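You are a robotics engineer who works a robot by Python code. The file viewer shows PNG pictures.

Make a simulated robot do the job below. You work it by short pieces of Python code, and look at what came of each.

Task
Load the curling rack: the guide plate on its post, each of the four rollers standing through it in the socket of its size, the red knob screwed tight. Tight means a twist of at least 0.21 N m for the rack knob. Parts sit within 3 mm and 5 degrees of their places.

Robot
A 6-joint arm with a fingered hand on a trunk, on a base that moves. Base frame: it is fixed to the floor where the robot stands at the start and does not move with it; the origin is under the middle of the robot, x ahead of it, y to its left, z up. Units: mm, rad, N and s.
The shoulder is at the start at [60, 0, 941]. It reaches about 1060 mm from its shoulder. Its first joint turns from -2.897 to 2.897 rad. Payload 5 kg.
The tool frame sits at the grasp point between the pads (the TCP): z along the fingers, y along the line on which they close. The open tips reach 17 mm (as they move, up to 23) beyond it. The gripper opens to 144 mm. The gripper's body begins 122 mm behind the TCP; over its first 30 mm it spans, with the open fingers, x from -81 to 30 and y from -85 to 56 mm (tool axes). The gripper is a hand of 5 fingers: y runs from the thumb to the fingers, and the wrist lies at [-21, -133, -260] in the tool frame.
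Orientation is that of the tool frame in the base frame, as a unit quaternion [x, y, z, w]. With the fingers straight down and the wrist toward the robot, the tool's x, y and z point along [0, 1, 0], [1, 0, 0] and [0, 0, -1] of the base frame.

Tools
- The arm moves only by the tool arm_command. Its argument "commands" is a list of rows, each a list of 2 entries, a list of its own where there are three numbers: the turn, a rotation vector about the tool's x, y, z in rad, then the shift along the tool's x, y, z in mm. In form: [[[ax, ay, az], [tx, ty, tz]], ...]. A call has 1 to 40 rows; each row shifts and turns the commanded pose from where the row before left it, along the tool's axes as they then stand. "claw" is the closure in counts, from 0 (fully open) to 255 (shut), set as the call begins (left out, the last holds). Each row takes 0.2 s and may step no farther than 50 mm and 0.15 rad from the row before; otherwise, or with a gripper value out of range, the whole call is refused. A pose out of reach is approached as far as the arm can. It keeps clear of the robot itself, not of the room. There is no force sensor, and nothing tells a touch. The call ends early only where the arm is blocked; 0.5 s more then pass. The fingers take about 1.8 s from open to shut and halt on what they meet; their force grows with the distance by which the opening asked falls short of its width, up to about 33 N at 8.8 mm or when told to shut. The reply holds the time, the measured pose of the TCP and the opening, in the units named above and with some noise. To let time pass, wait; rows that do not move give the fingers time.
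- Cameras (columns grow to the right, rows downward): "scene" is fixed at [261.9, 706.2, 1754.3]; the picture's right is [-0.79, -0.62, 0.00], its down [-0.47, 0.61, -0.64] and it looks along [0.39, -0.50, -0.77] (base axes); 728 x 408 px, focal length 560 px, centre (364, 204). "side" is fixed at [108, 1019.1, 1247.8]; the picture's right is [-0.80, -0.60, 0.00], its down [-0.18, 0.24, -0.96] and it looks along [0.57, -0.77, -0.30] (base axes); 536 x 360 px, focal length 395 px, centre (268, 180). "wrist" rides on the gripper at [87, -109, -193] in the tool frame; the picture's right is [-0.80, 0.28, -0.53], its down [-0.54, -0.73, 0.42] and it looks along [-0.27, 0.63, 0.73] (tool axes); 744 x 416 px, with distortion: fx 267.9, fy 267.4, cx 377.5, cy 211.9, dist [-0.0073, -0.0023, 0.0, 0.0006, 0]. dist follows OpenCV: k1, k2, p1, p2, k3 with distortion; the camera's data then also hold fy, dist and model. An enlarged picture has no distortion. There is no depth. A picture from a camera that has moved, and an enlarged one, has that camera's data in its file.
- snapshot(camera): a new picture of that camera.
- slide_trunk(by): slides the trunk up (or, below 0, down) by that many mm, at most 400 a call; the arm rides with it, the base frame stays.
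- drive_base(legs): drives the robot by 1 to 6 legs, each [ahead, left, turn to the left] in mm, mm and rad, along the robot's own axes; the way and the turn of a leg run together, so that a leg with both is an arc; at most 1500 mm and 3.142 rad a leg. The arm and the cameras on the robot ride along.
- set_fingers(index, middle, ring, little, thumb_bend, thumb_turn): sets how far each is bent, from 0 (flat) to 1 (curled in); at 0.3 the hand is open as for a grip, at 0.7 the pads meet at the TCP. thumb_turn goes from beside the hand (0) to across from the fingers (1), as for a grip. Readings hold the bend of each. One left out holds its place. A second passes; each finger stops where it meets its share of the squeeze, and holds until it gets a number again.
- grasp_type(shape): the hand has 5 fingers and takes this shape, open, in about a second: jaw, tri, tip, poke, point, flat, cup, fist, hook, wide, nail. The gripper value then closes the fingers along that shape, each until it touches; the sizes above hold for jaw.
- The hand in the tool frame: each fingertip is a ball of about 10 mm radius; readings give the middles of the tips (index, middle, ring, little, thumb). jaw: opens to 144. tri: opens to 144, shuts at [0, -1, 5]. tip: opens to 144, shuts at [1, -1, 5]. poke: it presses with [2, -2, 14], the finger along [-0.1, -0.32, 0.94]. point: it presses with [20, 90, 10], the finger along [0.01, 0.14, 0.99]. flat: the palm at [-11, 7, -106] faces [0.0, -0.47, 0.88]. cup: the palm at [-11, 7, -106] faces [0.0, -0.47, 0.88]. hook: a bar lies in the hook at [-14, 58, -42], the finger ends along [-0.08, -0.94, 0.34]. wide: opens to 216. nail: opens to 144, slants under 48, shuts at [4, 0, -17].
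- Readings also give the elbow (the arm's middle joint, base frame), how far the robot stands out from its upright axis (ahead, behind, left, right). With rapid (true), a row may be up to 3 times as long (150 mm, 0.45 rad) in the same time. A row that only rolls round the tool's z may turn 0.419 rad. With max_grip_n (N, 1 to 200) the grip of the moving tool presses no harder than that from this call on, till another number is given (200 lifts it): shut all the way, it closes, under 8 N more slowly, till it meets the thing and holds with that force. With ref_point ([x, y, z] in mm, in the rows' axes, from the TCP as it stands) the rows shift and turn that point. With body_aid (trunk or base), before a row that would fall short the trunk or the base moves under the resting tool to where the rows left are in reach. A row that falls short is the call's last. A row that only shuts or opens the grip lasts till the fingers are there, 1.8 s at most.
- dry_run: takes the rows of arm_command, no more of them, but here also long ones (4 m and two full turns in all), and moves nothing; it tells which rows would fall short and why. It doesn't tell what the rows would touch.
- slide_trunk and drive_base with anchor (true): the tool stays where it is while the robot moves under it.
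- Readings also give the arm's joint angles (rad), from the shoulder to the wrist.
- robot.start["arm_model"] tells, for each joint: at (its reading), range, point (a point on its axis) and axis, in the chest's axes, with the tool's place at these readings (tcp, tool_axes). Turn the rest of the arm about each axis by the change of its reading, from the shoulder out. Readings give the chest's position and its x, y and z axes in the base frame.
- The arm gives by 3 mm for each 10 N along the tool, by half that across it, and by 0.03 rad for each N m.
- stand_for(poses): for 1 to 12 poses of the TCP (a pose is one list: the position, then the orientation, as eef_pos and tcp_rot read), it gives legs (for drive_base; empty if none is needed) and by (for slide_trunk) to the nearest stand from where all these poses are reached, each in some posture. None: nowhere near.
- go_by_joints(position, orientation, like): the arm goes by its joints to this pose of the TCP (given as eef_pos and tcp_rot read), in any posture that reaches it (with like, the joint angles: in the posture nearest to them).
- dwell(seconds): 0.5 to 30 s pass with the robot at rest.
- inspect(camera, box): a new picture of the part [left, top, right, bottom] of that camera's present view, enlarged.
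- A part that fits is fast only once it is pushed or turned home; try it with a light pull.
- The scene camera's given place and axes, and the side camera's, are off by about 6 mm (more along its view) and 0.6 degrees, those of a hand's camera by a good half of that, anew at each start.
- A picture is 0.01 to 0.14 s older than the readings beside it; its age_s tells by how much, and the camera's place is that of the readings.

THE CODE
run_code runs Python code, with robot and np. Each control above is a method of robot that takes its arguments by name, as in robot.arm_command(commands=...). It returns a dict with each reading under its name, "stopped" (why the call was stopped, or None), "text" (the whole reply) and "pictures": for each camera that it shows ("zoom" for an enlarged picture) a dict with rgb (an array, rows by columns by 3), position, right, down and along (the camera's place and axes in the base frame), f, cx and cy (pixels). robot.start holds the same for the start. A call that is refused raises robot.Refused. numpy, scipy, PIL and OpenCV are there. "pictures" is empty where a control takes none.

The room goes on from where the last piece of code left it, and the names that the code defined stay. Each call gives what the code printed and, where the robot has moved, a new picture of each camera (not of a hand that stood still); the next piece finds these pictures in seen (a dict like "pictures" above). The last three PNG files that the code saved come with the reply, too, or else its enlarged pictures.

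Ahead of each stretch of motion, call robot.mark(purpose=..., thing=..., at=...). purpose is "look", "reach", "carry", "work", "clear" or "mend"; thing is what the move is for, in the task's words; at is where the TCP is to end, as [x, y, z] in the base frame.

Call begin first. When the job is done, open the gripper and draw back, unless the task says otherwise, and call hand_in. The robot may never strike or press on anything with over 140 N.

Request:
begin()

```text
The code runs in /workdir/runs/start0.
clock: 0.0
eef_pos: [484.0, -97.6, 1096.1]
tcp_rot: [0.707, 0.707, -0.001, 0.001]
grip_width: 143.7
shape: jaw
bend: [0.3, 0.3, 0.3, 0.3, 0.3, 0.97]
fingertips: [[8.8, 81.1, 4.9], [-16.1, 81.8, 6.9], [-38.9, 82.2, -0.2], [-61.4, 80.4, -26.0], [0.2, -83.3, 2.3]]
joint angles: [0.389, -0.372, 0.0, 1.862, -0.079, 1.243, -0.794]
elbow: [-25.1, 35.1, 1288.0]
trunk travel left (down, up): [-350.0, 240.0]
robot x, y, heading: [-1.5, 0.6, 0.005]
stands out: [592.0, 319.0, 319.0, 319.0]
chest position: [0.3, 1.2, 941.0]
chest axes: [[1.0, 0.0, -0.0002], [0.0, 1.0, -0.0002], [0.0002, 0.0002, 1.0]]
at 0 s; pictures: scene, wrist, side
```

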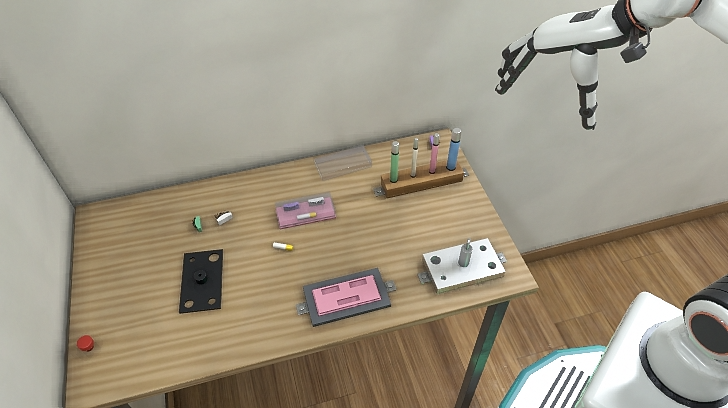

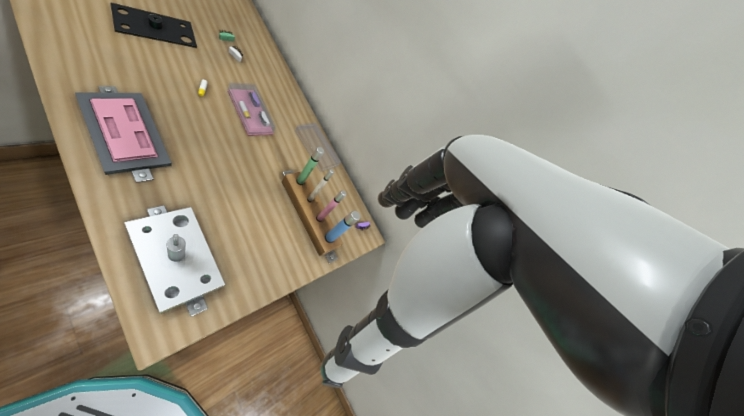

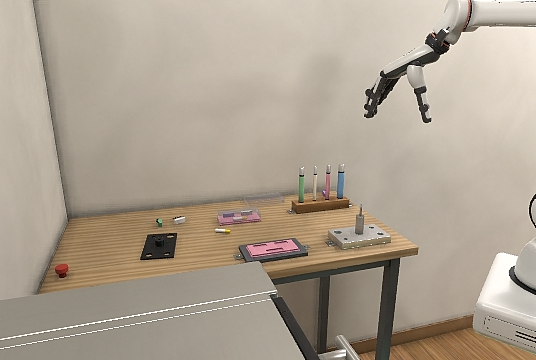

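```python
import os, json
from PIL import Image
print(robot.start.keys())
for k,v in robot.start.items():
    if k not in('pictures',): print(k, v if k!='text' else '')
for c,p in robot.start['pictures'].items():
    print(c,{k:(v if k!='rgb' else v.shape) for k,v in p.items()})
def zoom(cam, box, name):
    r=robot.inspect(camera=cam, box=box)
    p=r['pictures']['zoom']
    Image.fromarray(p['rgb']).save(name)
    print(name,{k:(v if k!='rgb' else v.shape) for k,v in p.items()})
    return p
z_base=zoom('scene',[410,220,530,300],'z_base.png')
z_roll=zoom('scene',[365,115,485,205],'z_roll.png')
z_plate=zoom('scene',[145,235,265,325],'z_plate.png')
```

```text
dict_keys(['stopped', 'text', 'clock', 'eef_pos', 'tcp_rot', 'grip_width', 'shape', 'bend', 'fingertips', 'joint angles', 'elbow', 'trunk travel left (down, up)', 'robot x, y, heading', 'stands out', 'chest position', 'chest axes', 'pictures', 'arm_model'])
stopped None
text 
clock 0.0
eef_pos [484.0, -97.6, 1096.1]
tcp_rot [0.707, 0.707, -0.001, 0.001]
grip_width 143.7
shape jaw
bend [0.3, 0.3, 0.3, 0.3, 0.3, 0.97]
fingertips [[8.8, 81.1, 4.9], [-16.1, 81.8, 6.9], [-38.9, 82.2, -0.2], [-61.4, 80.4, -26.0], [0.2, -83.3, 2.3]]
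joint angles [0.389, -0.372, 0.0, 1.862, -0.079, 1.243, -0.794]
elbow [-25.1, 35.1, 1288.0]
trunk travel left (down, up) [-350.0, 240.0]
robot x, y, heading [-1.5, 0.6, 0.005]
stands out [592.0, 319.0, 319.0, 319.0]
chest position [0.3, 1.2, 941.0]
chest axes [[1.0, 0.0, -0.0002], [0.0, 1.0, -0.0002], [0.0002, 0.0002, 1.0]]
arm_model {'at': [0.38938, -0.37106, 0.0, 1.86209, -0.07871, 1.2432, -0.79325], 'range': [[-2.86234, 2.86234], [-1.46608, 2.05949], [0.0, 0.0], [0.03491, 2.56563], [-2.86234, 2.86234], [-2.86234, 2.86234], [-3.00197, 3.00197]], 'point': [[59.8, -0.2, -171.4], [59.8, -0.2, 0.3], [24.2, 14.4, 99.1], [-25.2, 34.6, 344.1], [93.0, -13.9, 393.6], [350.2, -119.5, 415.8], [392.4, -119.5, 359.9]], 'axis': [[0.0002, 0.0002, -1.0], [0.3797, 0.9251, 0.0003], [0.0, 0.0, 0.0], [0.3797, 0.9251, 0.0003], [0.9222, -0.3785, 0.0798], [0.794, 0.6073, -0.0278], [0.602, 0.0, -0.7985]], 'slides': [False, False, False, False, False, False, False], 'tcp': [483.6, -98.2, 155.7], 'tool_axes': [[0.0002, 1.0, 0.0001], [1.0, -0.0002, 0.0002], [0.0002, 0.0001, -1.0]]}
scene {'position': array([ 261.9,  706.2, 1754.3]), 'right': array([-0.7884, -0.6151,  0.    ]), 'down': array([-0.4726,  0.6057, -0.6402]), 'along': array([ 0.3938, -0.5047, -0.7682]), 'f': 560.5, 'cx': 364.0, 'cy': 204.0, 'age_s': 0.045, 'rgb': (408, 728, 3)}
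wrist {'position': array([ 374.6,  -11.2, 1288.1]), 'right': array([ 0.2833, -0.7966,  0.5341]), 'down': array([-0.7265, -0.5418, -0.4227]), 'along': array([ 0.6261, -0.2683, -0.7322]), 'f': 267.9, 'cx': 377.5, 'cy': 211.9, 'fy': 267.4, 'dist': array([-0.0073, -0.0023,  0.    ,  0.0006,  0.    ]), 'model': 'radial', 'age_s': 0.045, 'rgb': (416, 744, 3)}
side {'position': array([ 108. , 1019.1, 1247.8]), 'right': array([-0.8025, -0.5966,  0.    ]), 'down': array([-0.1763,  0.2372, -0.9553]), 'along': array([ 0.57  , -0.7667, -0.2956]), 'f': 394.6, 'cx': 268.0, 'cy': 180.0, 'age_s': 0.025, 'rgb': (360, 536, 3)}
z_base.png {'position': array([ 261.9,  706.2, 1754.3]), 'right': array([-0.7884, -0.6151,  0.    ]), 'down': array([-0.4726,  0.6057, -0.6402]), 'along': array([ 0.3938, -0.5047, -0.7682]), 'f': 2858.5, 'cx': -176.6, 'cy': -81.6, 'age_s': 0.045, 'rgb': (408, 728, 3)}
z_roll.png {'position': array([ 261.9,  706.2, 1754.3]), 'right': array([-0.7884, -0.6151,  0.    ]), 'down': array([-0.4726,  0.6057, -0.6402]), 'along': array([ 0.3938, -0.5047, -0.7682]), 'f': 2540.9, 'cx': 87.5, 'cy': 403.5, 'age_s': 0.045, 'rgb': (408, 728, 3)}
z_plate.png {'position': array([ 261.9,  706.2, 1754.3]), 'right': array([-0.7884, -0.6151,  0.    ]), 'down': array([-0.4726,  0.6057, -0.6402]), 'along': array([ 0.3938, -0.5047, -0.7682]), 'f': 2540.9, 'cx': 1084.8, 'cy': -140.5, 'age_s': 0.045, 'rgb': (408, 728, 3)}
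at 0 s; pictures: z_base.png, z_roll.png, z_plate.png
```

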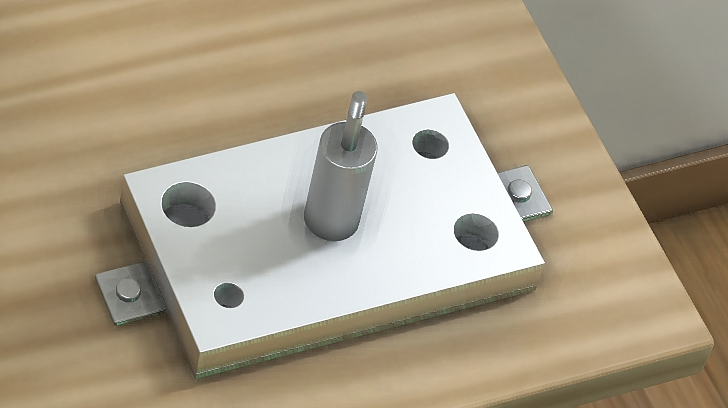

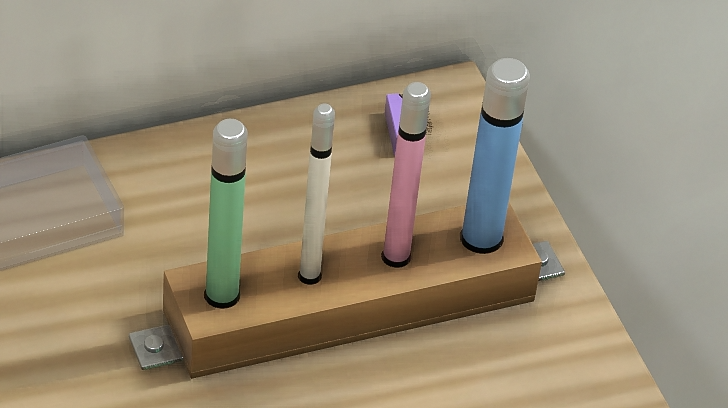

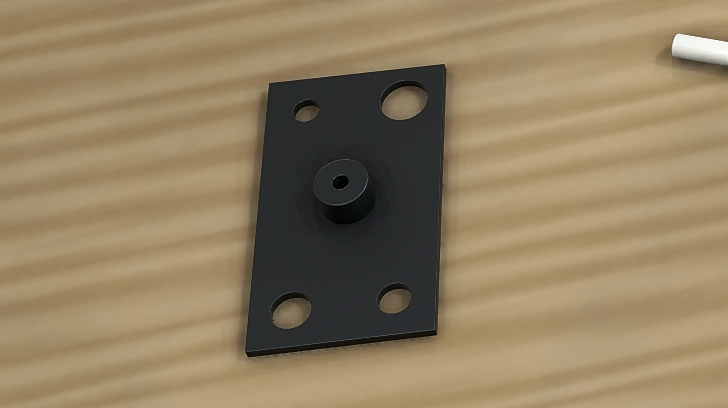

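```python
z_knob=zoom('scene',[55,323,115,363],'z_knob.png')
s_base=zoom('side',[315,195,405,255],'s_base.png')
s_roll=zoom('side',[280,158,370,218],'s_roll.png')
```

```text
z_knob.png {'position': array([ 261.9,  706.2, 1754.3]), 'right': array([-0.7884, -0.6151,  0.    ]), 'down': array([-0.4726,  0.6057, -0.6402]), 'along': array([ 0.3938, -0.5047, -0.7682]), 'f': 5717.0, 'cx': 3209.8, 'cy': -1213.8, 'age_s': 0.045, 'rgb': (408, 728, 3)}
s_base.png {'position': array([ 108. , 1019.1, 1247.8]), 'right': array([-0.8025, -0.5966,  0.    ]), 'down': array([-0.1763,  0.2372, -0.9553]), 'along': array([ 0.57  , -0.7667, -0.2956]), 'f': 2350.3, 'cx': -279.9, 'cy': -88.0, 'age_s': 0.025, 'rgb': (360, 536, 3)}
s_roll.png {'position': array([ 108. , 1019.1, 1247.8]), 'right': array([-0.8025, -0.5966,  0.    ]), 'down': array([-0.1763,  0.2372, -0.9553]), 'along': array([ 0.57  , -0.7667, -0.2956]), 'f': 2350.3, 'cx': -71.5, 'cy': 132.4, 'age_s': 0.025, 'rgb': (360, 536, 3)}
at 0 s; pictures: z_knob.png, s_base.png, s_roll.png
```

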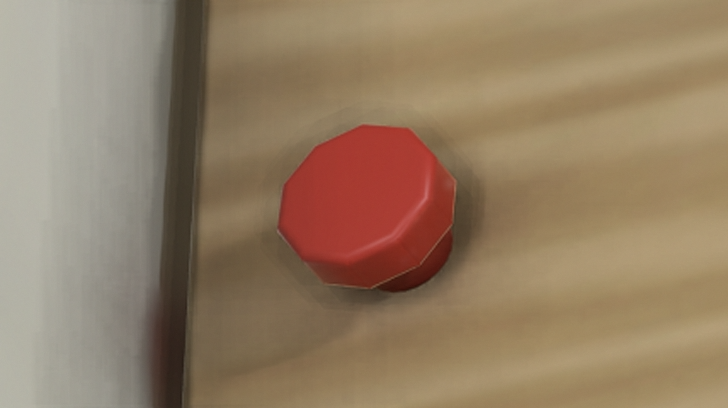

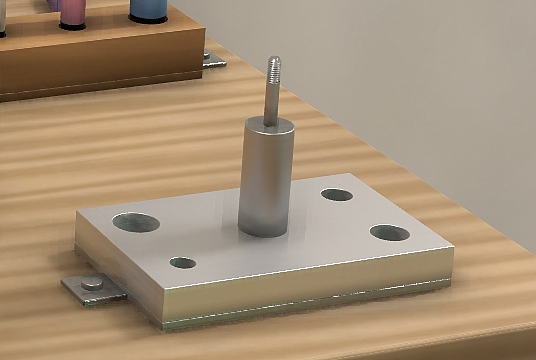

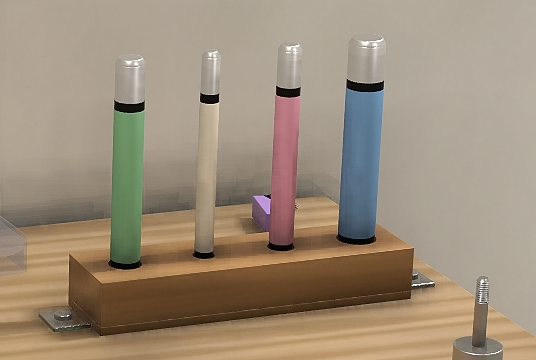

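```python
s_plate=zoom('side',[115,215,205,275],'s_plate.png')
s_knob=zoom('side',[20,240,110,300],'s_knob.png')
w_base=zoom('wrist',[90,195,270,325],'w_base.png')
```

```text
s_plate.png {'position': array([ 108. , 1019.1, 1247.8]), 'right': array([-0.8025, -0.5966,  0.    ]), 'down': array([-0.1763,  0.2372, -0.9553]), 'along': array([ 0.57  , -0.7667, -0.2956]), 'f': 2350.3, 'cx': 911.2, 'cy': -207.1, 'age_s': 0.025, 'rgb': (360, 536, 3)}
s_knob.png {'position': array([ 108. , 1019.1, 1247.8]), 'right': array([-0.8025, -0.5966,  0.    ]), 'down': array([-0.1763,  0.2372, -0.9553]), 'along': array([ 0.57  , -0.7667, -0.2956]), 'f': 2350.3, 'cx': 1477.0, 'cy': -356.0, 'age_s': 0.025, 'rgb': (360, 536, 3)}
w_base.png {'position': array([ 374.6,  -11.2, 1288.1]), 'right': array([ 0.2833, -0.7966,  0.5341]), 'down': array([-0.7265, -0.5418, -0.4227]), 'along': array([ 0.6261, -0.2683, -0.7322]), 'f': 844.4, 'cx': 1002.2, 'cy': 53.9, 'age_s': 0.045, 'rgb': (417, 744, 3)}
at 0 s; pictures: s_plate.png, s_knob.png, w_base.png
```

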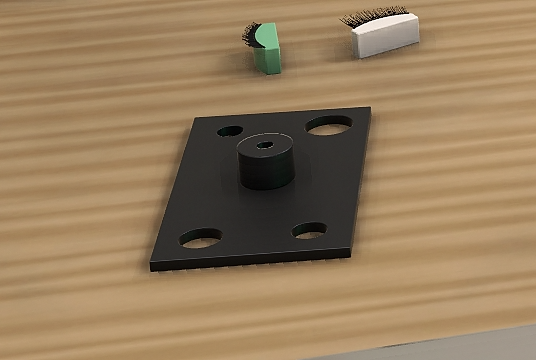

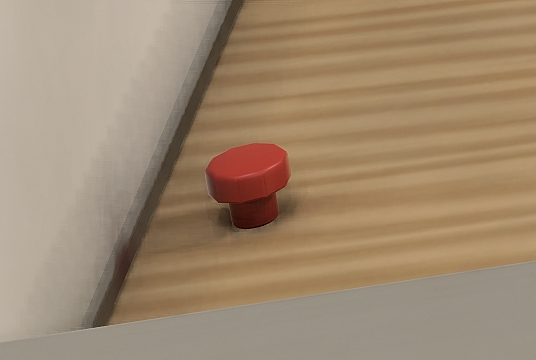

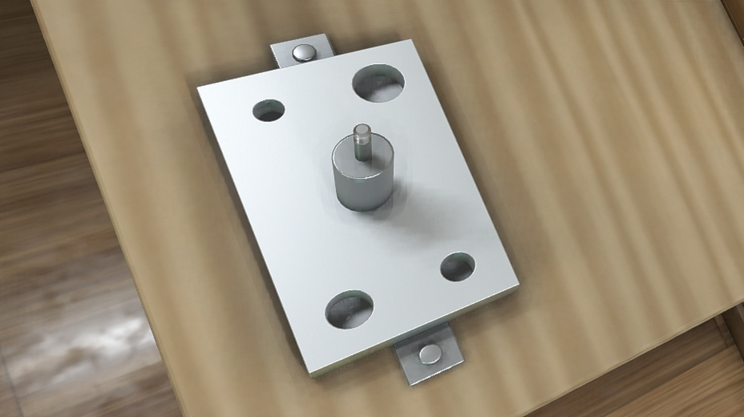

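```python
w_roll=zoom('wrist',[250,140,400,270],'w_roll.png')
w_plate=zoom('wrist',[95,0,215,67],'w_plate.png')
sc_full=zoom('scene',[0,100,560,408],'sc_full.png')
```

```text
w_roll.png {'position': array([ 374.6,  -11.2, 1288.1]), 'right': array([ 0.2833, -0.7966,  0.5341]), 'down': array([-0.7265, -0.5418, -0.4227]), 'along': array([ 0.6261, -0.2683, -0.7322]), 'f': 854.9, 'cx': 540.1, 'cy': 230.5, 'age_s': 0.045, 'rgb': (417, 744, 3)}
w_plate.png {'position': array([ 374.6,  -11.2, 1288.1]), 'right': array([ 0.2833, -0.7966,  0.5341]), 'down': array([-0.7265, -0.5418, -0.4227]), 'along': array([ 0.6261, -0.2683, -0.7322]), 'f': 1575.1, 'cx': 1703.2, 'cy': 1276.2, 'age_s': 0.045, 'rgb': (417, 744, 3)}
sc_full.png {'position': array([ 261.9,  706.2, 1754.3]), 'right': array([-0.7884, -0.6151,  0.    ]), 'down': array([-0.4726,  0.6057, -0.6402]), 'along': array([ 0.3938, -0.5047, -0.7682]), 'f': 728.6, 'cx': 473.2, 'cy': 142.8, 'age_s': 0.045, 'rgb': (408, 728, 3)}
at 0 s; pictures: w_roll.png, w_plate.png, sc_full.png
```

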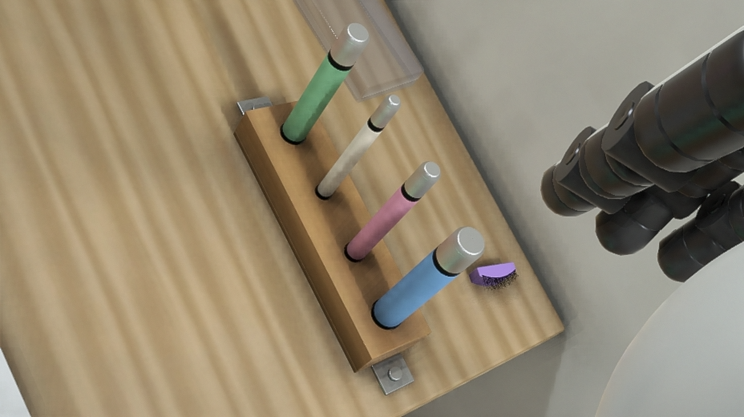

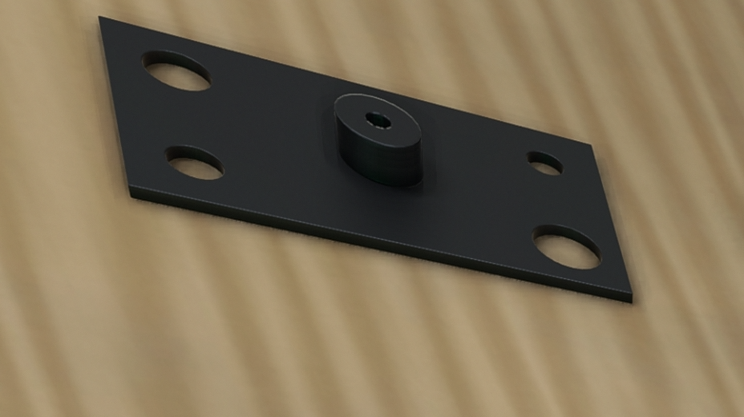

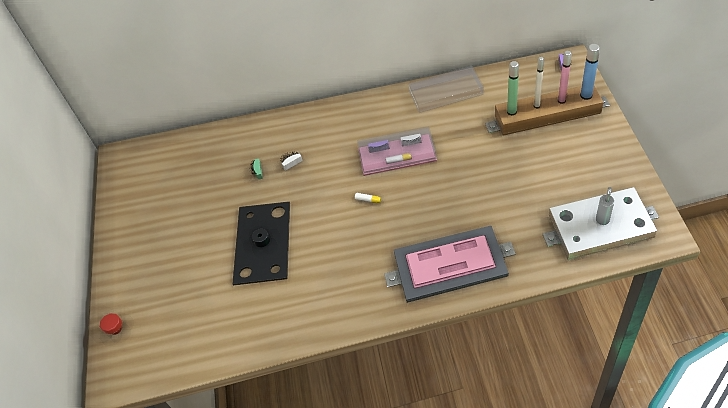

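```python
from scipy.spatial.transform import Rotation as Rot
from scipy.optimize import least_squares
import cv2
np.set_printoptions(precision=2,suppress=True,linewidth=150)
def camR(p):
    R=np.array([p['right'],p['down'],p['along']]).T
    u,s,vt=np.linalg.svd(R); return u@vt
def nrm(p,uv): return np.array([(uv[0]-p['cx'])/p['f'],(uv[1]-p['cy'])/p['f']])
obs={
 'A':[('scene',z_base,(124,174)),('side',s_base,(76,209)),('wrist',w_base,(411,39))],
 'B':[('scene',z_base,(455,93)),('side',s_base,(352,173)),('wrist',w_base,(520,284))],
 'C':[('scene',z_base,(544,264)),('side',s_base,(454,246)),('wrist',w_base,(309,372))],
 'D':[('scene',z_base,(199,351)),('side',s_base,(164,289)),('wrist',w_base,(197,87))],
 'H1':[('scene',z_base,(189,204)),('side',s_base,(135,222)),('wrist',w_base,(378,82))],
 'H2':[('scene',z_base,(430,144)),('side',s_base,(336,195)),('wrist',w_base,(458,266))],
 'H3':[('scene',z_base,(476,231)),('side',s_base,(389,233)),('wrist',w_base,(349,309))],
 'H4':[('scene',z_base,(229,295)),('side',s_base,(182,263)),('wrist',w_base,(268,110))],
 'post':[('scene',z_base,(348,146)),('side',s_base,(269,125)),('wrist',w_base,(362,156))],
 'stud':[('scene',z_base,(359,96)),('side',s_base,(275,58)),('wrist',w_base,(362,129))],
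 'gT':[('scene',z_roll,(230,128)),('side',s_roll,(130,57)),('wrist',w_roll,(358,32))],
 'wT':[('scene',z_roll,(323,109)),('side',s_roll,(211,52)),('wrist',w_roll,(394,100))],
 'pT':[('scene',z_roll,(417,90)),('side',s_roll,(290,45)),('wrist',w_roll,(432,169))],
 'bT':[('scene',z_roll,(510,70)),('side',s_roll,(368,38)),('wrist',w_roll,(470,241))],
 'P1':[('scene',z_plate,(269,83)),('side',s_plate,(194,117)),('wrist',w_plate,(591,144))],
 'P2':[('scene',z_plate,(445,64)),('side',s_plate,(371,107)),('wrist',w_plate,(633,293))],
 'P3':[('scene',z_plate,(437,329)),('side',s_plate,(351,248)),('wrist',w_plate,(130,186))],
 'P4':[('scene',z_plate,(246,351)),('side',s_plate,(150,262)),('wrist',w_plate,(98,15))],
 'hub':[('scene',z_plate,(340.5,182)),('side',s_plate,(265,145)),('wrist',w_plate,(378,120))],
 'Q1':[('scene',z_plate,(404,100)),('side',s_plate,(329,125)),('wrist',w_plate,(566,247))],
 'Q4':[('scene',z_plate,(307,111)),('side',s_plate,(230,131)),('wrist',w_plate,(545,163))],
 'Q3':[('scene',z_plate,(291,310)),('side',s_plate,(201,238)),('wrist',w_plate,(177,70))],
 'Q2':[('scene',z_plate,(394,298)),('side',s_plate,(309,230)),('wrist',w_plate,(194,162))],
 'knob':[('scene',z_knob,(353,193)),('side',s_knob,(248,160))],
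 'tblFR':[('scene',z_roll,(472,62)),('side',s_roll,(329,197)),('wrist',w_roll,(565,329))],
}
cams0={c:(np.array(robot.start['pictures'][c]['position']),camR(robot.start['pictures'][c])) for c in('scene','side','wrist')}
def tri(rays):
    A=np.zeros((3,3));b=np.zeros(3)
    for o,d in rays:
        d=d/np.linalg.norm(d);M=np.eye(3)-np.outer(d,d);A+=M;b+=M@o
    return np.linalg.solve(A,b)
names=list(obs)
X0=np.array([tri([(cams0[c][0],cams0[c][1]@np.r_[nrm(p,uv),1]) for c,p,uv in obs[n]]) for n in names])
cn=['scene','side','wrist']
def getc(x):
    return {c:(cams0[c][0]+x[6*i:6*i+3],Rot.from_rotvec(x[6*i+3:6*i+6]).as_matrix()@cams0[c][1]) for i,c in enumerate(cn)}
def res(x):
    cs=getc(x);X=x[18:].reshape(-1,3);r=[]
    for n,P in zip(names,X):
        for c,p,uv in obs[n]:
            q=cs[c][1].T@(P-cs[c][0]); r+=list((q[:2]/q[2]-nrm(p,uv))*p['f']/1.0)
    for i,c in enumerate(cn):
        s=0.6 if c=='wrist' else 1
        r+=list(x[6*i:6*i+3]/(4*s))+list(x[6*i+3:6*i+6]/(0.006*s))
    D=dict(zip(names,X))
    for grp in(['A','B','C','D','H1','H2','H3','H4'],['P1','P2','P3','P4','Q1','Q2','Q3','Q4'],['gT','wT','pT','bT']):
        z=np.array([D[g][2] for g in grp]); r+=list((z-z.mean())/0.2)
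    r+=list((D['post'][:2]-D['stud'][:2])/0.3)
    r.append((D['P1'][2]-5-D['tblFR'][2])/1.0)
    return np.array(r)
sol=least_squares(res,np.r_[np.zeros(18),X0.ravel()],x_scale='jac')
print(sol.cost,sol.x[:18].reshape(3,6)*[1,1,1,57.3,57.3,57.3])
PT=dict(zip(names,sol.x[18:].reshape(-1,3)));CAM=getc(sol.x)
for n,a in zip(names,X0): print(n,PT[n],a)
print(np.abs(sol.fun).max())
```

```text
19.9873934342418 [[-0.02  2.86 -5.56  0.22 -0.04  0.11]
 [-1.2   0.07 -0.73 -0.13  0.03  0.2 ]
 [ 0.44 -1.06  2.26 -0.23  0.05 -0.15]]
A [573.25 119.73 795.77] [570.87 118.21 799.73]
B [488.52   2.22 795.72] [486.48   1.24 799.38]
C [419.18  53.27 795.73] [417.58  51.81 799.16]
D [503.76 170.05 795.72] [501.94 167.97 799.13]
H1 [544.75 116.05 795.8 ] [542.53 114.58 799.87]
H2 [483.76  31.11 795.72] [481.83  29.92 799.31]
H3 [447.67  56.94 795.78] [445.96  55.56 799.46]
H4 [508.71 141.96 795.76] [506.81 140.13 799.4 ]
post [496.27  86.74 845.79] [494.22  85.07 849.44]
stud [496.4   86.69 878.04] [494.47  84.77 881.51]
gT [737.49  -1.37 920.8 ] [733.7   -1.87 924.78]
wT [710.32 -38.56 920.7 ] [706.95 -39.2  924.  ]
pT [683.14 -76.27 920.74] [679.8  -76.53 924.29]
bT [ 655.76 -114.14  920.8 ] [ 652.3  -113.82  924.73]
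P1 [974.73 415.94 779.51] [970.3  413.93 784.18]
P2 [918.45 358.4  779.51] [914.42 356.51 783.88]
P3 [817.83 456.09 779.51] [814.71 453.71 783.48]
P4 [873.95 513.85 779.57] [870.5  511.31 783.87]
hub [896.32 436.27 795.8 ] [892.6  434.02 800.08]
Q1 [917.87 383.93 779.53] [913.87 381.95 784.04]
Q4 [949.02 415.42 779.53] [944.78 413.38 784.11]
Q3 [874.29 488.54 779.57] [870.75 486.12 783.91]
Q2 [843.41 457.1  779.59] [840.04 454.73 783.93]
knob [951.2  664.44 799.71] [959.05 657.28 794.68]
tblFR [ 745.33 -253.95  774.01] [ 741.73 -253.17  777.93]
1.4479343468374903
at 0 s; pictures: none, as the robot has not moved
```

```python
def ray(c,p,uv):
    o,R=CAM[c] if isinstance(c,str) else c
    return o,R@np.r_[nrm(p,uv),1]
def onz(c,p,uv,z):
    o,d=ray(c,p,uv); return o+d*(z-o[2])/d[2]
def proj(c,p,P):
    o,R=CAM[c] if isinstance(c,str) else c
    q=(np.atleast_2d(P)-o)@R
    return np.c_[q[:,0]/q[:,2]*p['f']+p['cx'],q[:,1]/q[:,2]*p['f']+p['cy']]
def dia(c,p,uv1,uv2,P):
    o,R=CAM[c]; dep=(P-o)@R[:,2]
    return np.linalg.norm(np.subtract(uv1,uv2))*dep/p['f']
for a,b in(('A','B'),('B','C'),('C','D'),('D','A'),('P1','P2'),('P2','P3'),('P3','P4'),('P4','P1'),('H1','H2'),('H2','H3'),('H3','H4'),('H4','H1'),('Q1','Q2'),('Q2','Q3'),('Q3','Q4'),('Q4','Q1'),('gT','bT')):
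    d=PT[b]-PT[a]; print(a,b,np.linalg.norm(d).round(1),np.degrees(np.arctan2(d[1],d[0])).round(2))
def rect(c,p,ctr,z,ang,w,h,s=5):
    u=np.array([np.cos(ang),np.sin(ang),0]);v=np.array([np.sin(ang),-np.cos(ang),0])
    xs=(np.arange(int(w*s))-w*s/2)/s;ys=(np.arange(int(h*s))-h*s/2)/s
    G=np.array([ctr[0],ctr[1],z])+xs[None,:,None]*u+ys[:,None,None]*v
    uv=proj(c,p,G.reshape(-1,3)).reshape(len(ys),len(xs),2).astype(np.float32)
    return cv2.remap(p['rgb'],uv[...,0],uv[...,1],cv2.INTER_CUBIC)
aB=np.arctan2(*(PT['A']-PT['B'])[1::-1]); aP=np.arctan2(*(PT['P2']-PT['P3'])[1::-1])
i1=rect('scene',z_base,PT['post'],795.7,aB,160,100); i2=rect('scene',z_plate,PT['hub'],779.5,aP,160,100)
Image.fromarray(np.vstack([i1,i2])).save('rect.png')
print('knob',onz('scene',z_knob,(353,193),797),onz('side',s_knob,(248,160),797))
for z in (795,798,800,802):print(z,onz('scene',z_knob,(353,193),z),onz('side',s_knob,(248,160),z))
print('knob foot',onz('side',s_knob,(254,220),774.3),onz('scene',z_knob,(408,258),774.3))
print('roller dia',dia('side',s_roll,(113,120),(143,120),PT['gT']),dia('side',s_roll,(199,120),(218,120),PT['wT']),dia('side',s_roll,(274,120),(299,120),PT['pT']),dia('side',s_roll,(344,120),(382,120),PT['bT']))
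print('hub dia',dia('scene',z_plate,(313,182),(368,182),PT['hub']),'post',dia('scene',z_base,(319,146),(377,146),PT['post']),'stud',dia('side',s_base,(266,90),(280,90),PT['stud']))
print('knob dia',dia('side',s_knob,(206,175),(291,175),PT['knob']),dia('side',s_knob,(230,215),(277,215),PT['knob']))
sp=robot.start['pictures']['scene'];sd=robot.start['pictures']['side']
for uv in[(538,289),(451,129),(75,206),(66,407),(168,392)]: print('table',uv,onz('scene',sp,uv,774))
for uv in[(418,247),(69,217),(38,292)]: print('table s',uv,onz('side',sd,uv,774))
```

```text
A B 144.9 -125.79
B C 86.1 143.64
C D 144.2 54.09
D A 85.8 -35.9
P1 P2 80.5 -134.37
P2 P3 140.2 135.85
P3 P4 80.5 45.82
P4 P1 140.5 -44.17
H1 H2 104.6 -125.68
H2 H3 44.4 144.41
H3 H4 104.7 54.33
H4 H1 44.4 -35.72
Q1 Q2 104.4 135.51
Q2 Q3 44.1 45.52
Q3 Q4 104.6 -44.38
Q4 Q1 44.3 -134.69
gT bT 139.3 -125.93
knob [953.26 664.39 797.  ] [955.61 662.1  797.  ]
795 [954.71 664.29 795.  ] [959.38 660.51 795.  ]
798 [952.53 664.44 798.  ] [953.73 662.89 798.  ]
800 [951.08 664.53 800.  ] [949.95 664.48 800.  ]
802 [949.63 664.62 802.  ] [946.18 666.07 802.  ]
knob foot [951.44 665.36 774.3 ] [950.69 664.69 774.3 ]
roller dia 15.803522833988602 10.11346492946939 13.448549587931703 20.656814188792623
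hub dia 24.26797262186314 post 22.311307387072944 stud 6.226255254693162
knob dia 32.05889995960473 17.72668586001673
table (538, 289) [350.88  34.51 774.  ]
table (451, 129) [ 740.78 -255.81  774.  ]
table (75, 206) [1273.24  480.27  774.  ]
table (66, 407) [888.49 754.68 774.  ]
table (168, 392) [769.53 628.04 774.  ]
table s (418, 247) [353.91  29.36 774.  ]
table s (69, 217) [1287.13  476.51  774.  ]
table s (38, 292) [932.58 727.24 774.  ]
at 0 s; pictures: rect.png
```

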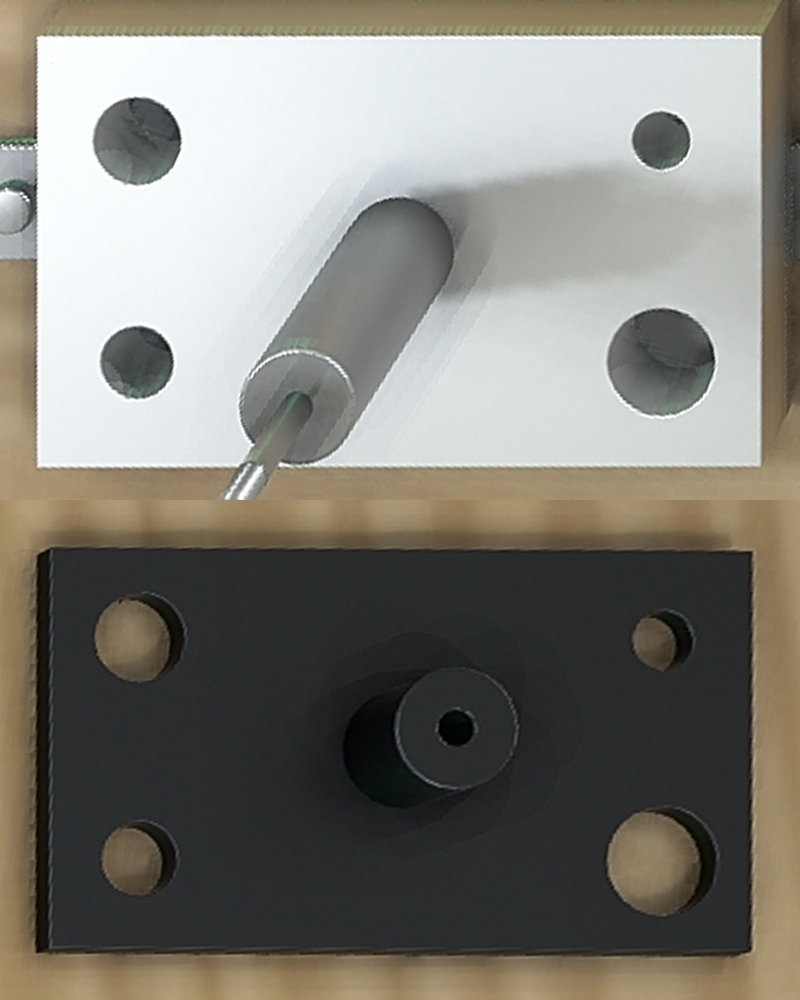

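```python
a=zoom('scene',[40,340,200,408],'a.png')
b=zoom('side',[180,200,536,360],'b.png')
c=zoom('wrist',[0,100,400,416],'c.png')
```

```text
a.png {'position': array([ 261.9,  706.2, 1754.3]), 'right': array([-0.79, -0.62,  0.  ]), 'down': array([-0.47,  0.61, -0.64]), 'along': array([ 0.39, -0.5 , -0.77]), 'f': 2550.2, 'cx': 1474.2, 'cy': -520.2, 'age_s': 0.045, 'rgb': (408, 728, 3)}
b.png {'position': array([ 108. , 1019.1, 1247.8]), 'right': array([-0.8, -0.6,  0. ]), 'down': array([-0.18,  0.24, -0.96]), 'along': array([ 0.57, -0.77, -0.3 ]), 'f': 594.2, 'cx': 132.5, 'cy': 89.0, 'age_s': 0.025, 'rgb': (360, 536, 3)}
c.png {'position': array([ 374.6,  -11.2, 1288.1]), 'right': array([ 0.28, -0.8 ,  0.53]), 'down': array([-0.73, -0.54, -0.42]), 'along': array([ 0.63, -0.27, -0.73]), 'f': 339.9, 'cx': 501.5, 'cy': 146.6, 'age_s': 0.045, 'rgb': (417, 744, 3)}
at 0 s; pictures: a.png, b.png, c.png
```

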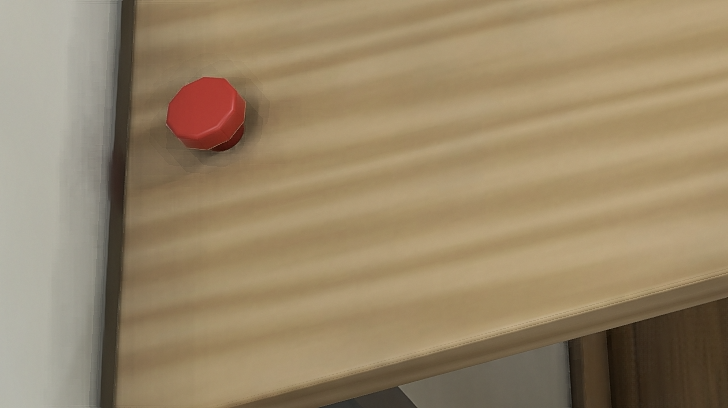

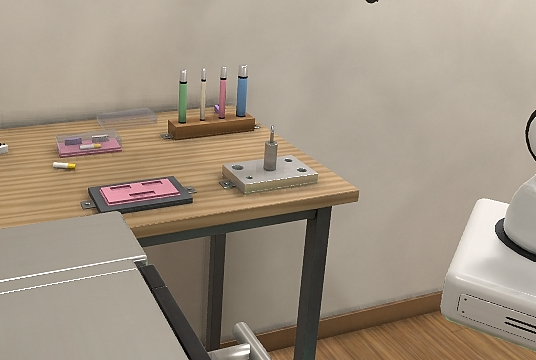

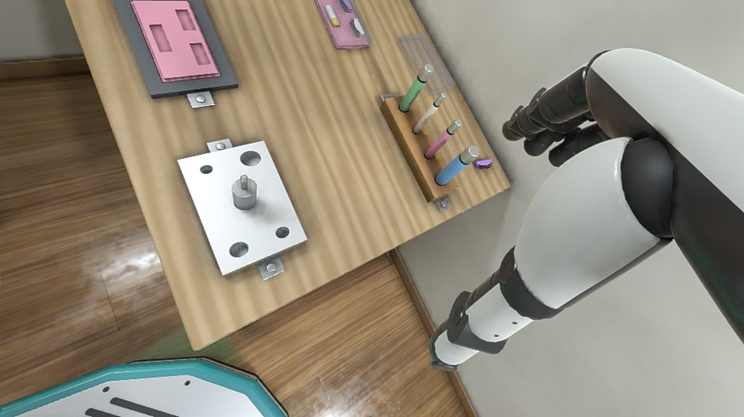

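```python
h1=zoom('scene',[470,0,700,140],'h1.png')
h2=zoom('side',[340,0,536,135],'h2.png')
s_base2=zoom('side',[345,198,375,218],'stud.png')
```

```text
h1.png {'position': array([ 261.9,  706.2, 1754.3]), 'right': array([-0.79, -0.62,  0.  ]), 'down': array([-0.47,  0.61, -0.64]), 'along': array([ 0.39, -0.5 , -0.77]), 'f': 1633.4, 'cx': -280.1, 'cy': 594.5, 'age_s': 0.045, 'rgb': (408, 728, 3)}
h2.png {'position': array([ 108. , 1019.1, 1247.8]), 'right': array([-0.8, -0.6,  0. ]), 'down': array([-0.18,  0.24, -0.96]), 'along': array([ 0.57, -0.77, -0.3 ]), 'f': 1052.4, 'cx': -178.7, 'cy': 480.0, 'age_s': 0.025, 'rgb': (360, 536, 3)}
stud.png {'position': array([ 108. , 1019.1, 1247.8]), 'right': array([-0.8, -0.6,  0. ]), 'down': array([-0.18,  0.24, -0.96]), 'along': array([ 0.57, -0.77, -0.3 ]), 'f': 6314.2, 'cx': -1204.0, 'cy': -268.0, 'age_s': 0.025, 'rgb': (360, 536, 3)}
at 0 s; pictures: h1.png, h2.png, stud.png
```

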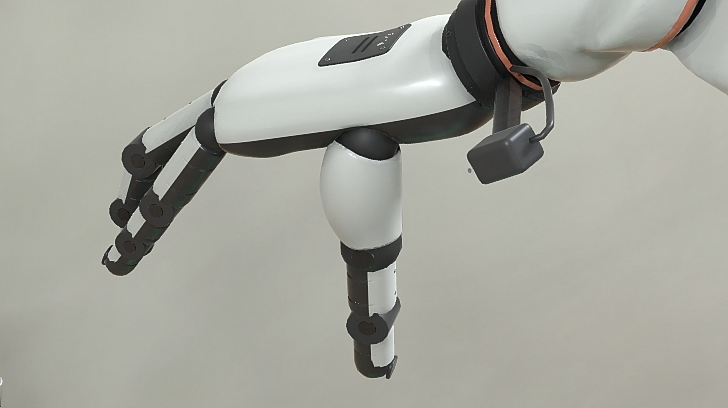

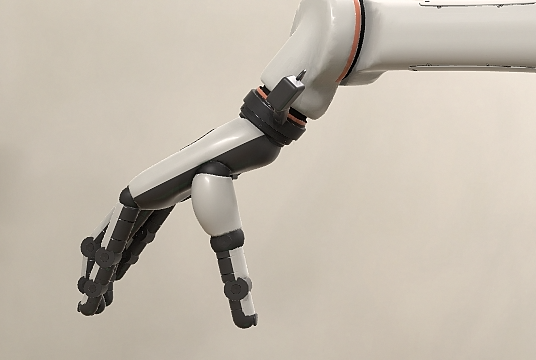

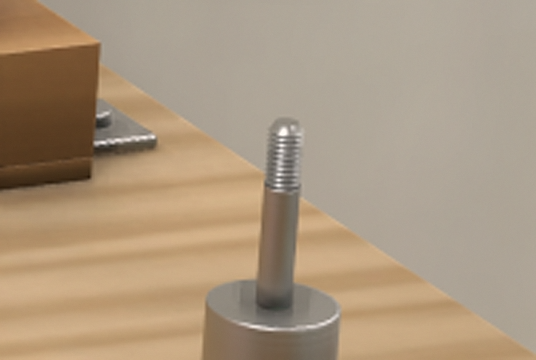

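```python
S=robot.start
R0=Rot.from_quat(S['tcp_rot']).as_matrix();p0=np.array(S['eef_pos'])
for n,(u1,u2) in dict(iMCP=((207,130),(128,196)),iPIP=((155,208),(106,258)),iDIP=((127,243),(91,289)),itip=((118,262),(89,305)),tb=((365,150),(212,175)),tMCP=((371,256),(228,241)),tIP=((368,327),(236,289)),ttip=((372,365),(243,318)),cam=((505,153),(286,95)),flange=((478,55),(273,116))).items():
    P=tri([ray('scene',h1,u1),ray('side',h2,u2)]); print(n,R0.T@(P-p0))
AM=S['arm_model']
JP=np.array(AM['point']);JA=np.array(AM['axis']);Q0=np.array(AM['at']);RG=np.array(AM['range'])
T0=np.array(AM['tcp']);TR0=np.array(AM['tool_axes']).T
IDX=[0,1,3,4,5,6]
def fk(q,full=False):
    R=np.eye(3);t=np.zeros(3);ax=[];pt=[]
    for i in IDX:
        a=R@JA[i]/np.linalg.norm(JA[i]);p=R@JP[i]+t;ax.append(a);pt.append(p)
        Ri=Rot.from_rotvec(a*(q[i]-Q0[i])).as_matrix()
        R=Ri@R;t=Ri@(t-p)+p
    P=R@T0+t
    if full: return P,R@TR0,np.array(ax),np.array(pt)
    return P,R@TR0
def ik(P,R,q,it=60):
    q=np.array(q,float)
    for k in range(it):
        p,r,ax,pt=fk(q,True)
        e=np.r_[P-p,300*Rot.from_matrix(R@r.T).as_rotvec()]
        if np.linalg.norm(e)<0.05: break
        J=np.vstack([np.cross(ax,p-pt).T,300*ax.T])
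        dq=J.T@np.linalg.solve(J@J.T+25*np.eye(6),e)
        m=np.abs(dq).max()
        if m>0.3: dq*=0.3/m
        q[IDX]+=dq;q=np.clip(q,RG[:,0],RG[:,1])
    return q,np.linalg.norm(e),np.linalg.svd(J if k else np.eye(6))[1][-1]
def Rz(a): return Rot.from_rotvec([0,0,a]).as_matrix()
RD=np.array([[0,1,0],[1,0,0],[0,0,-1]],float).T
def down(yaw): return Rz(np.radians(yaw))@RD   # yaw: direction of tool y
def tochest(P,R,st):
    M=Rz(np.radians(st[2])); return M.T@(np.array(P)-np.array([st[0],st[1],941+st[3]])),M.T@R
print(fk(Q0,True))
for nm,P,yaw in(('plate',[896,436,795],0),('knob',[951,664,800],20),('post',[496,87,890],0)):
    r=robot.stand_for(poses=[list(P)+list(Rot.from_matrix(down(yaw)).as_quat())]);print(nm,r['text'])
```

```text
iMCP [  18.79   47.65 -111.96]
iPIP [ 15.53  67.56 -47.25]
iDIP [ 13.27  81.65 -13.1 ]
itip [10.94 84.51  4.77]
tb [  16.21  -36.82 -133.93]
tMCP [ 11.55 -58.2  -70.73]
tIP [  9.29 -70.54 -23.84]
ttip [  2.9  -79.22   5.33]
cam [  83.81 -113.85 -203.28]
flange [ -14.77  -73.43 -188.45]
(array([483.6, -98.2, 155.7]), array([[ 0.,  1.,  0.],
       [ 1., -0.,  0.],
       [ 0.,  0., -1.]]), array([[ 0.  ,  0.  , -1.  ],
       [ 0.38,  0.93,  0.  ],
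       [ 0.38,  0.93,  0.  ],
       [ 0.92, -0.38,  0.08],
       [ 0.79,  0.61, -0.03],
       [ 0.6 ,  0.  , -0.8 ]]), array([[  59.8,   -0.2, -171.4],
       [  59.8,   -0.2,    0.3],
       [ -25.2,   34.6,  344.1],
       [  93. ,  -13.9,  393.6],
       [ 350.2, -119.5,  415.8],
       [ 392.4, -119.5,  359.9]]))
plate legs: [[150.0, 300.0, 0.0]]
by: 0.0
knob legs: [[150.0, 300.0, 0.0]]
by: 100.0
post legs: []
by: 0.0
at 0 s; pictures: scene, wrist, side
```

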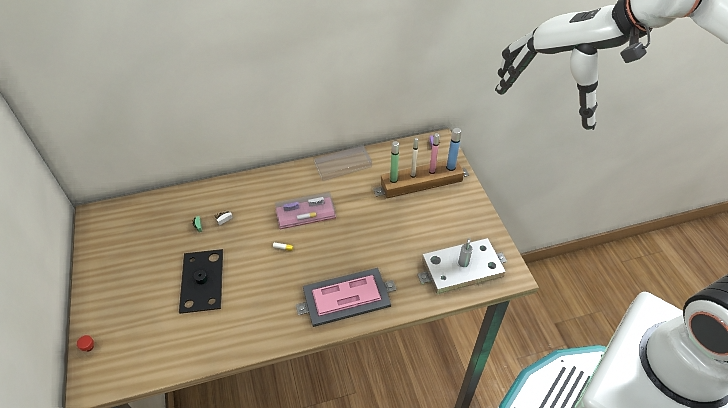

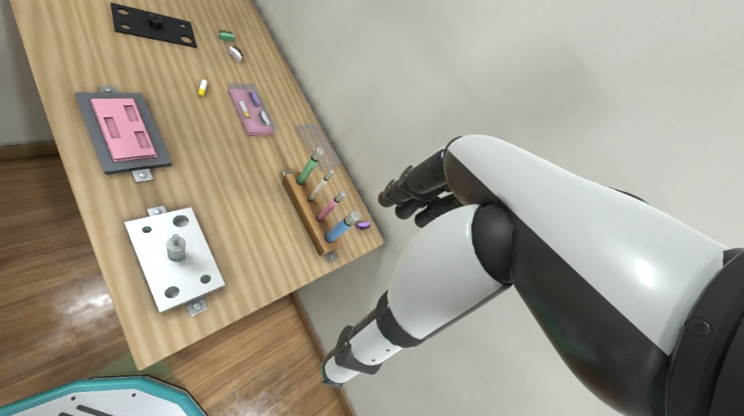

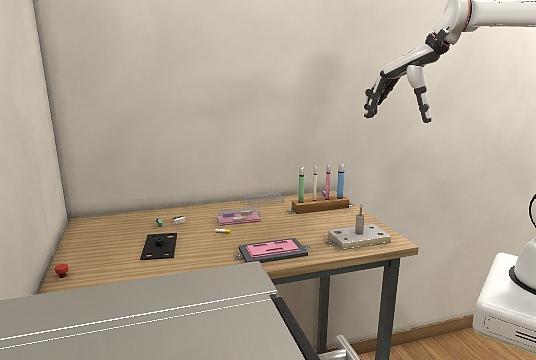

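```python
TC=np.array([351,34,0.]);aT=np.radians(54.3)
U=np.array([np.cos(aT),np.sin(aT),0]);N=np.array([np.sin(aT),-np.cos(aT),0])
def un(P): d=np.array(P)-TC; return np.array([d@U,d@N,P[2]])
def xy(u,n,z=0): return TC+u*U+n*N+[0,0,z]
k1=zoom('scene',[0,80,180,230],'k1.png');k2=zoom('side',[0,100,150,240],'k2.png');k3=zoom('scene',[430,270,680,408],'k3.png')
print('knob',un([951.1,664.6,800]),'post',un(PT['post']),'hub',un(PT['hub']),'robot',un([0,0,0]))
print('table left edge',un(onz('scene',z_knob,(208,0),774)),un(onz('scene',z_knob,(187,408),774)),un(onz('side',s_knob,(243,0),774)),un(onz('side',s_knob,(105,326),774)))
print('dark strip',un(onz('scene',z_knob,(176,0),774)),un(onz('scene',z_knob,(150,408),774)),un(onz('side',s_knob,(232,0),774)),un(onz('side',s_knob,(88,328),774)))
print('baseboard',un(onz('scene',a,(569,370),0)),un(onz('scene',a,(610,370),0)),un(onz('scene',a,(569,370),80)))
print('baseboard w',un(onz('wrist',c,(30,80),0)),un(onz('wrist',c,(30,62),80)))
print('back baseboard w',un(onz('wrist',c,(395,270),0)),un(onz('wrist',c,(440,360),0)))
```

```text
k1.png {'position': array([ 261.9,  706.2, 1754.3]), 'right': array([-0.79, -0.62,  0.  ]), 'down': array([-0.47,  0.61, -0.64]), 'along': array([ 0.39, -0.5 , -0.77]), 'f': 1524.5, 'cx': 990.1, 'cy': 337.3, 'age_s': 0.045, 'rgb': (408, 728, 3)}
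k2.png {'position': array([ 108. , 1019.1, 1247.8]), 'right': array([-0.8, -0.6,  0. ]), 'down': array([-0.18,  0.24, -0.96]), 'along': array([ 0.57, -0.77, -0.3 ]), 'f': 1014.8, 'cx': 689.1, 'cy': 205.7, 'age_s': 0.025, 'rgb': (360, 536, 3)}
k3.png {'position': array([ 261.9,  706.2, 1754.3]), 'right': array([-0.79, -0.62,  0.  ]), 'down': array([-0.47,  0.61, -0.64]), 'along': array([ 0.39, -0.5 , -0.77]), 'f': 1632.1, 'cx': -192.2, 'cy': -186.0, 'age_s': 0.045, 'rgb': (408, 728, 3)}
knob [862.28 119.35 800.  ] post [127.6   87.19 845.79] hub [644.89 208.11 795.8 ] robot [-232.43 -265.2     0.  ]
table left edge [899.61 184.36 774.  ] [899.77 100.07 774.  ] [901.14 331.21 774.  ] [900.91  57.6  774.  ]
dark strip [905.41 186.05 774.  ] [906.16 101.94 774.  ] [905.94 332.71 774.  ] [906.31  57.99 774.  ]
baseboard [920.12 335.7    0.  ] [892.88 327.74   0.  ] [900.73 299.01  80.  ]
baseboard w [ 883.65 -175.98    0.  ] [ 881.6 -152.7   80. ]
back baseboard w [-48.22 475.04   0.  ] [-393.05  481.48    0.  ]
at 0 s; pictures: k1.png, k2.png, k3.png
```

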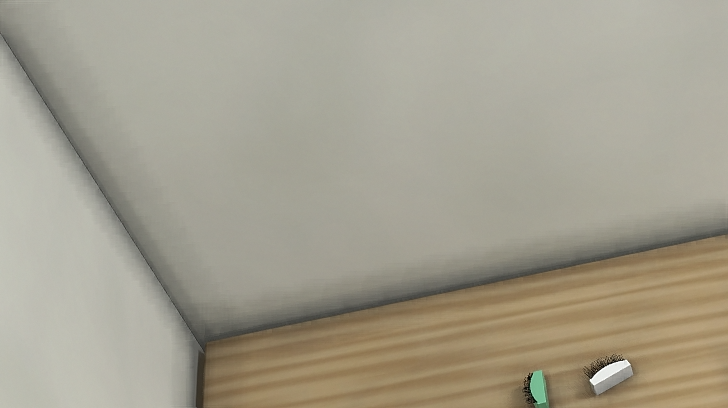

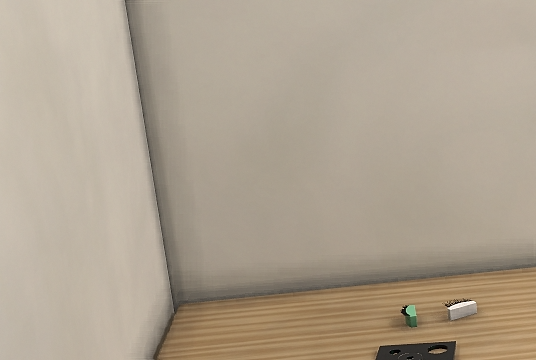

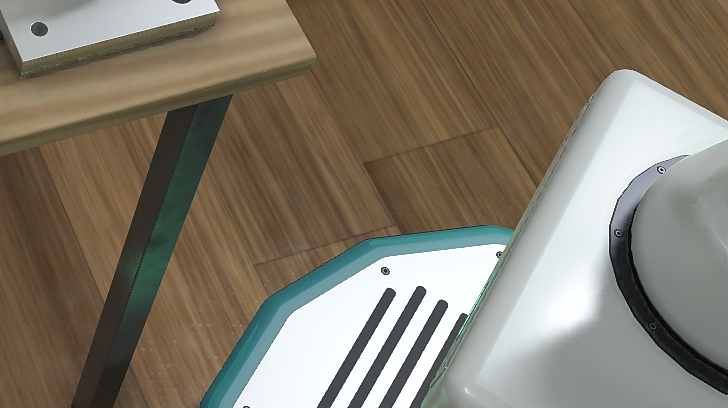

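```python
def vline(l1,l2):
    A=[];B=[]
    for c,p,uv in(l1,l2):
        o,d=ray(c,p,uv);n=np.array([-d[1],d[0]]);A.append(n);B.append(n@o[:2])
    return np.r_[np.linalg.solve(A,B),0]
print('leg',un(vline(('scene',k3,(168,112)),('side',b,(308,222)))),un(vline(('scene',k3,(232,95)),('side',b,(331,208)))))
for z in (850,900,950,1000,1050): print(z,un(onz('side',b,(120,211),z)),un(onz('side',b,(0,230),z)),un(onz('side',b,(240,322),z-80)))
def tilt(R,deg,toward):
    # lean the hand's top toward the heading 'toward'
    t=np.radians(toward);return Rot.from_rotvec(np.radians(deg)*np.array([-np.sin(t),np.cos(t),0])).as_matrix()@R
def tryik(P,R,st,q=None):
    p,r=tochest(P,R,st)
    if q is None:
        q=Q0.copy();q[0]=-np.arctan2(p[1],p[0]-60)+0.2
    return ik(p,r,q,100)
for (u,n) in ((0,-340),(40,-340),(80,-340)):
  for hd in (0,20):
    for dz in (0,100):
        s=xy(u,n);st=(s[0],s[1],hd,dz)
        print('stand',np.array(st))
        for nm,P,R in(('knob-5',[951,664,800],tilt(down(-5),10,234)),('knob20',[951,664,800],tilt(down(20),15,234)),('plate-60',[896,436,797],down(-60)),('plate-30',[896,436,797],down(-30))):
            q,e,sv=tryik(P,R,st);print('  ',nm,q,round(e,1),round(sv))
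```

```text
leg [44.6  73.99  0.  ] [35.59 24.27  0.  ]
850 [455.39 -76.66 850.  ] [616.23 -78.62 850.  ] [ 353.5  -240.12  770.  ]
900 [ 480.85 -164.37  900.  ] [ 621.44 -166.08  900.  ] [ 385.36 -295.99  820.  ]
950 [ 506.3  -252.08  950.  ] [ 626.64 -253.54  950.  ] [ 417.23 -351.86  870.  ]
1000 [ 531.76 -339.79 1000.  ] [ 631.84 -341.01 1000.  ] [ 449.09 -407.73  920.  ]
1050 [ 557.21 -427.5  1050.  ] [ 637.04 -428.47 1050.  ] [ 480.96 -463.6   970.  ]
stand [ 74.89 232.4    0.     0.  ]
   knob-5 [-0.53  1.31  0.    0.24 -0.67  1.09  0.5 ] 0.0 4
   knob20 [-0.44  1.05  0.    0.78 -0.05  0.52 -0.04] 0.0 60
   plate-60 [-0.43  1.09  0.    0.61 -1.17  1.69  1.06] 0.0 38
   plate-30 [-0.38  0.81  0.    1.1  -0.93  1.06  0.94] 0.0 75
stand [ 74.89 232.4    0.   100.  ]
   knob-5 [-0.53  1.32  0.    0.47 -0.69  0.83  0.71] 0.0 28
   knob20 [-0.44  1.16  0.    0.81  0.03  0.34 -0.03] 0.0 43
   plate-60 [-0.43  1.17  0.    0.71 -1.12  1.51  1.25] 0.0 48
   plate-30 [-0.38  0.93  0.    1.15 -0.98  0.9   1.13] 0.0 75
stand [ 74.89 232.4   20.     0.  ]
   knob-5 [-0.16  1.18  0.    0.48 -0.65  0.95  0.56] 0.0 29
   knob20 [-0.07  1.02  0.    0.83  0.01  0.49 -0.1 ] 0.0 61
   plate-60 [-0.05  1.05  0.    0.67 -1.15  1.64  1.07] 0.0 44
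   plate-30 [ 0.    0.8   0.    1.12 -0.92  1.03  0.93] 0.0 76
stand [ 74.89 232.4   20.   100.  ]
   knob-5 [-0.16  1.26  0.    0.58 -0.68  0.76  0.73] 0.0 39
   knob20 [-0.07  1.14  0.    0.86  0.12  0.32 -0.13] 0.0 40
   plate-60 [-0.05  1.14  0.    0.76 -1.11  1.46  1.26] 0.0 52
   plate-30 [ 0.    0.91  0.    1.18 -0.97  0.87  1.12] 0.0 75
stand [ 98.23 264.89   0.     0.  ]
   knob-5 [-0.51  0.99  0.    0.82 -0.67  0.79  0.71] 0.0 57
   knob20 [-0.42  0.9   0.    1.04  0.07  0.39 -0.11] 0.0 49
   plate-60 [-0.4   0.91  0.    0.93 -1.12  1.53  1.19] 0.0 64
   plate-30 [-0.34  0.7   0.    1.28 -0.93  0.97  0.99] 0.0 83
stand [ 98.23 264.89   0.   100.  ]
   knob-5 [-0.51  1.1   0.    0.88 -0.74  0.62  0.9 ] 0.0 54
   knob20 [-0.42  1.03  0.    1.07  0.25  0.21 -0.21] 0.0 27
   plate-60 [-0.4   1.01  0.    1.   -1.1   1.36  1.37] 0.0 69
   plate-30 [-0.34  0.83  0.    1.33 -1.01  0.81  1.21] 0.0 77
stand [ 98.23 264.89  20.     0.  ]
   knob-5 [-0.13  0.96  0.    0.88 -0.65  0.75  0.7 ] 0.0 60
   knob20 [-0.04  0.88  0.    1.07  0.15  0.38 -0.2 ] 0.0 47
   plate-60 [-0.02  0.89  0.    0.96 -1.11  1.49  1.19] 0.0 66
   plate-30 [ 0.04  0.69  0.    1.3  -0.92  0.94  0.98] 0.0 83
stand [ 98.23 264.89  20.   100.  ]
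   knob-5 [-0.13  1.07  0.    0.93 -0.73  0.59  0.89] 0.0 55
   knob20 [-0.04  1.01  0.    1.1   0.39  0.21 -0.36] 0.0 25
   plate-60 [-0.02  1.    0.    1.03 -1.09  1.33  1.37] 0.0 72
   plate-30 [ 0.04  0.82  0.    1.35 -1.    0.78  1.2 ] 0.0 76
stand [121.57 297.37   0.     0.  ]
   knob-5 [-0.49  0.85  0.    1.08 -0.69  0.66  0.8 ] 0.0 65
   knob20 [-0.39  0.78  0.    1.24  0.23  0.3  -0.25] 0.0 37
   plate-60 [-0.37  0.78  0.    1.15 -1.1   1.41  1.27] 0.0 79
   plate-30 [-0.31  0.61  0.    1.43 -0.93  0.89  1.04] 0.0 86
stand [121.57 297.37   0.   100.  ]
   knob-5 [-0.49  0.97  0.    1.12 -0.81  0.5   1.03] 0.0 51
   knob20 [-0.39  0.92  0.    1.26  0.7   0.13 -0.64] 0.0 15
   plate-60 [-0.37  0.9   0.    1.2  -1.09  1.25  1.45] 0.0 82
   plate-30 [-0.31  0.74  0.    1.48 -1.04  0.73  1.28] 0.0 74
stand [121.57 297.37  20.     0.  ]
   knob-5 [-0.11  0.82  0.    1.12 -0.66  0.63  0.78] 0.0 65
   knob20 [-0.01  0.77  0.    1.26  0.33  0.3  -0.36] 0.0 36
   plate-60 [ 0.01  0.77  0.    1.17 -1.09  1.38  1.26] 0.0 80
   plate-30 [ 0.07  0.6   0.    1.45 -0.92  0.86  1.01] 0.0 85
stand [121.57 297.37  20.   100.  ]
   knob-5 [-0.11  0.95  0.    1.16 -0.8   0.47  1.02] 0.0 49
   knob20 [-0.01  0.91  0.    1.28  0.88  0.15 -0.84] 0.0 15
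   plate-60 [ 0.01  0.89  0.    1.22 -1.09  1.22  1.45] 0.0 83
   plate-30 [ 0.07  0.74  0.    1.49 -1.04  0.71  1.26] 0.0 72
at 0 s; pictures: none, as the robot has not moved
```

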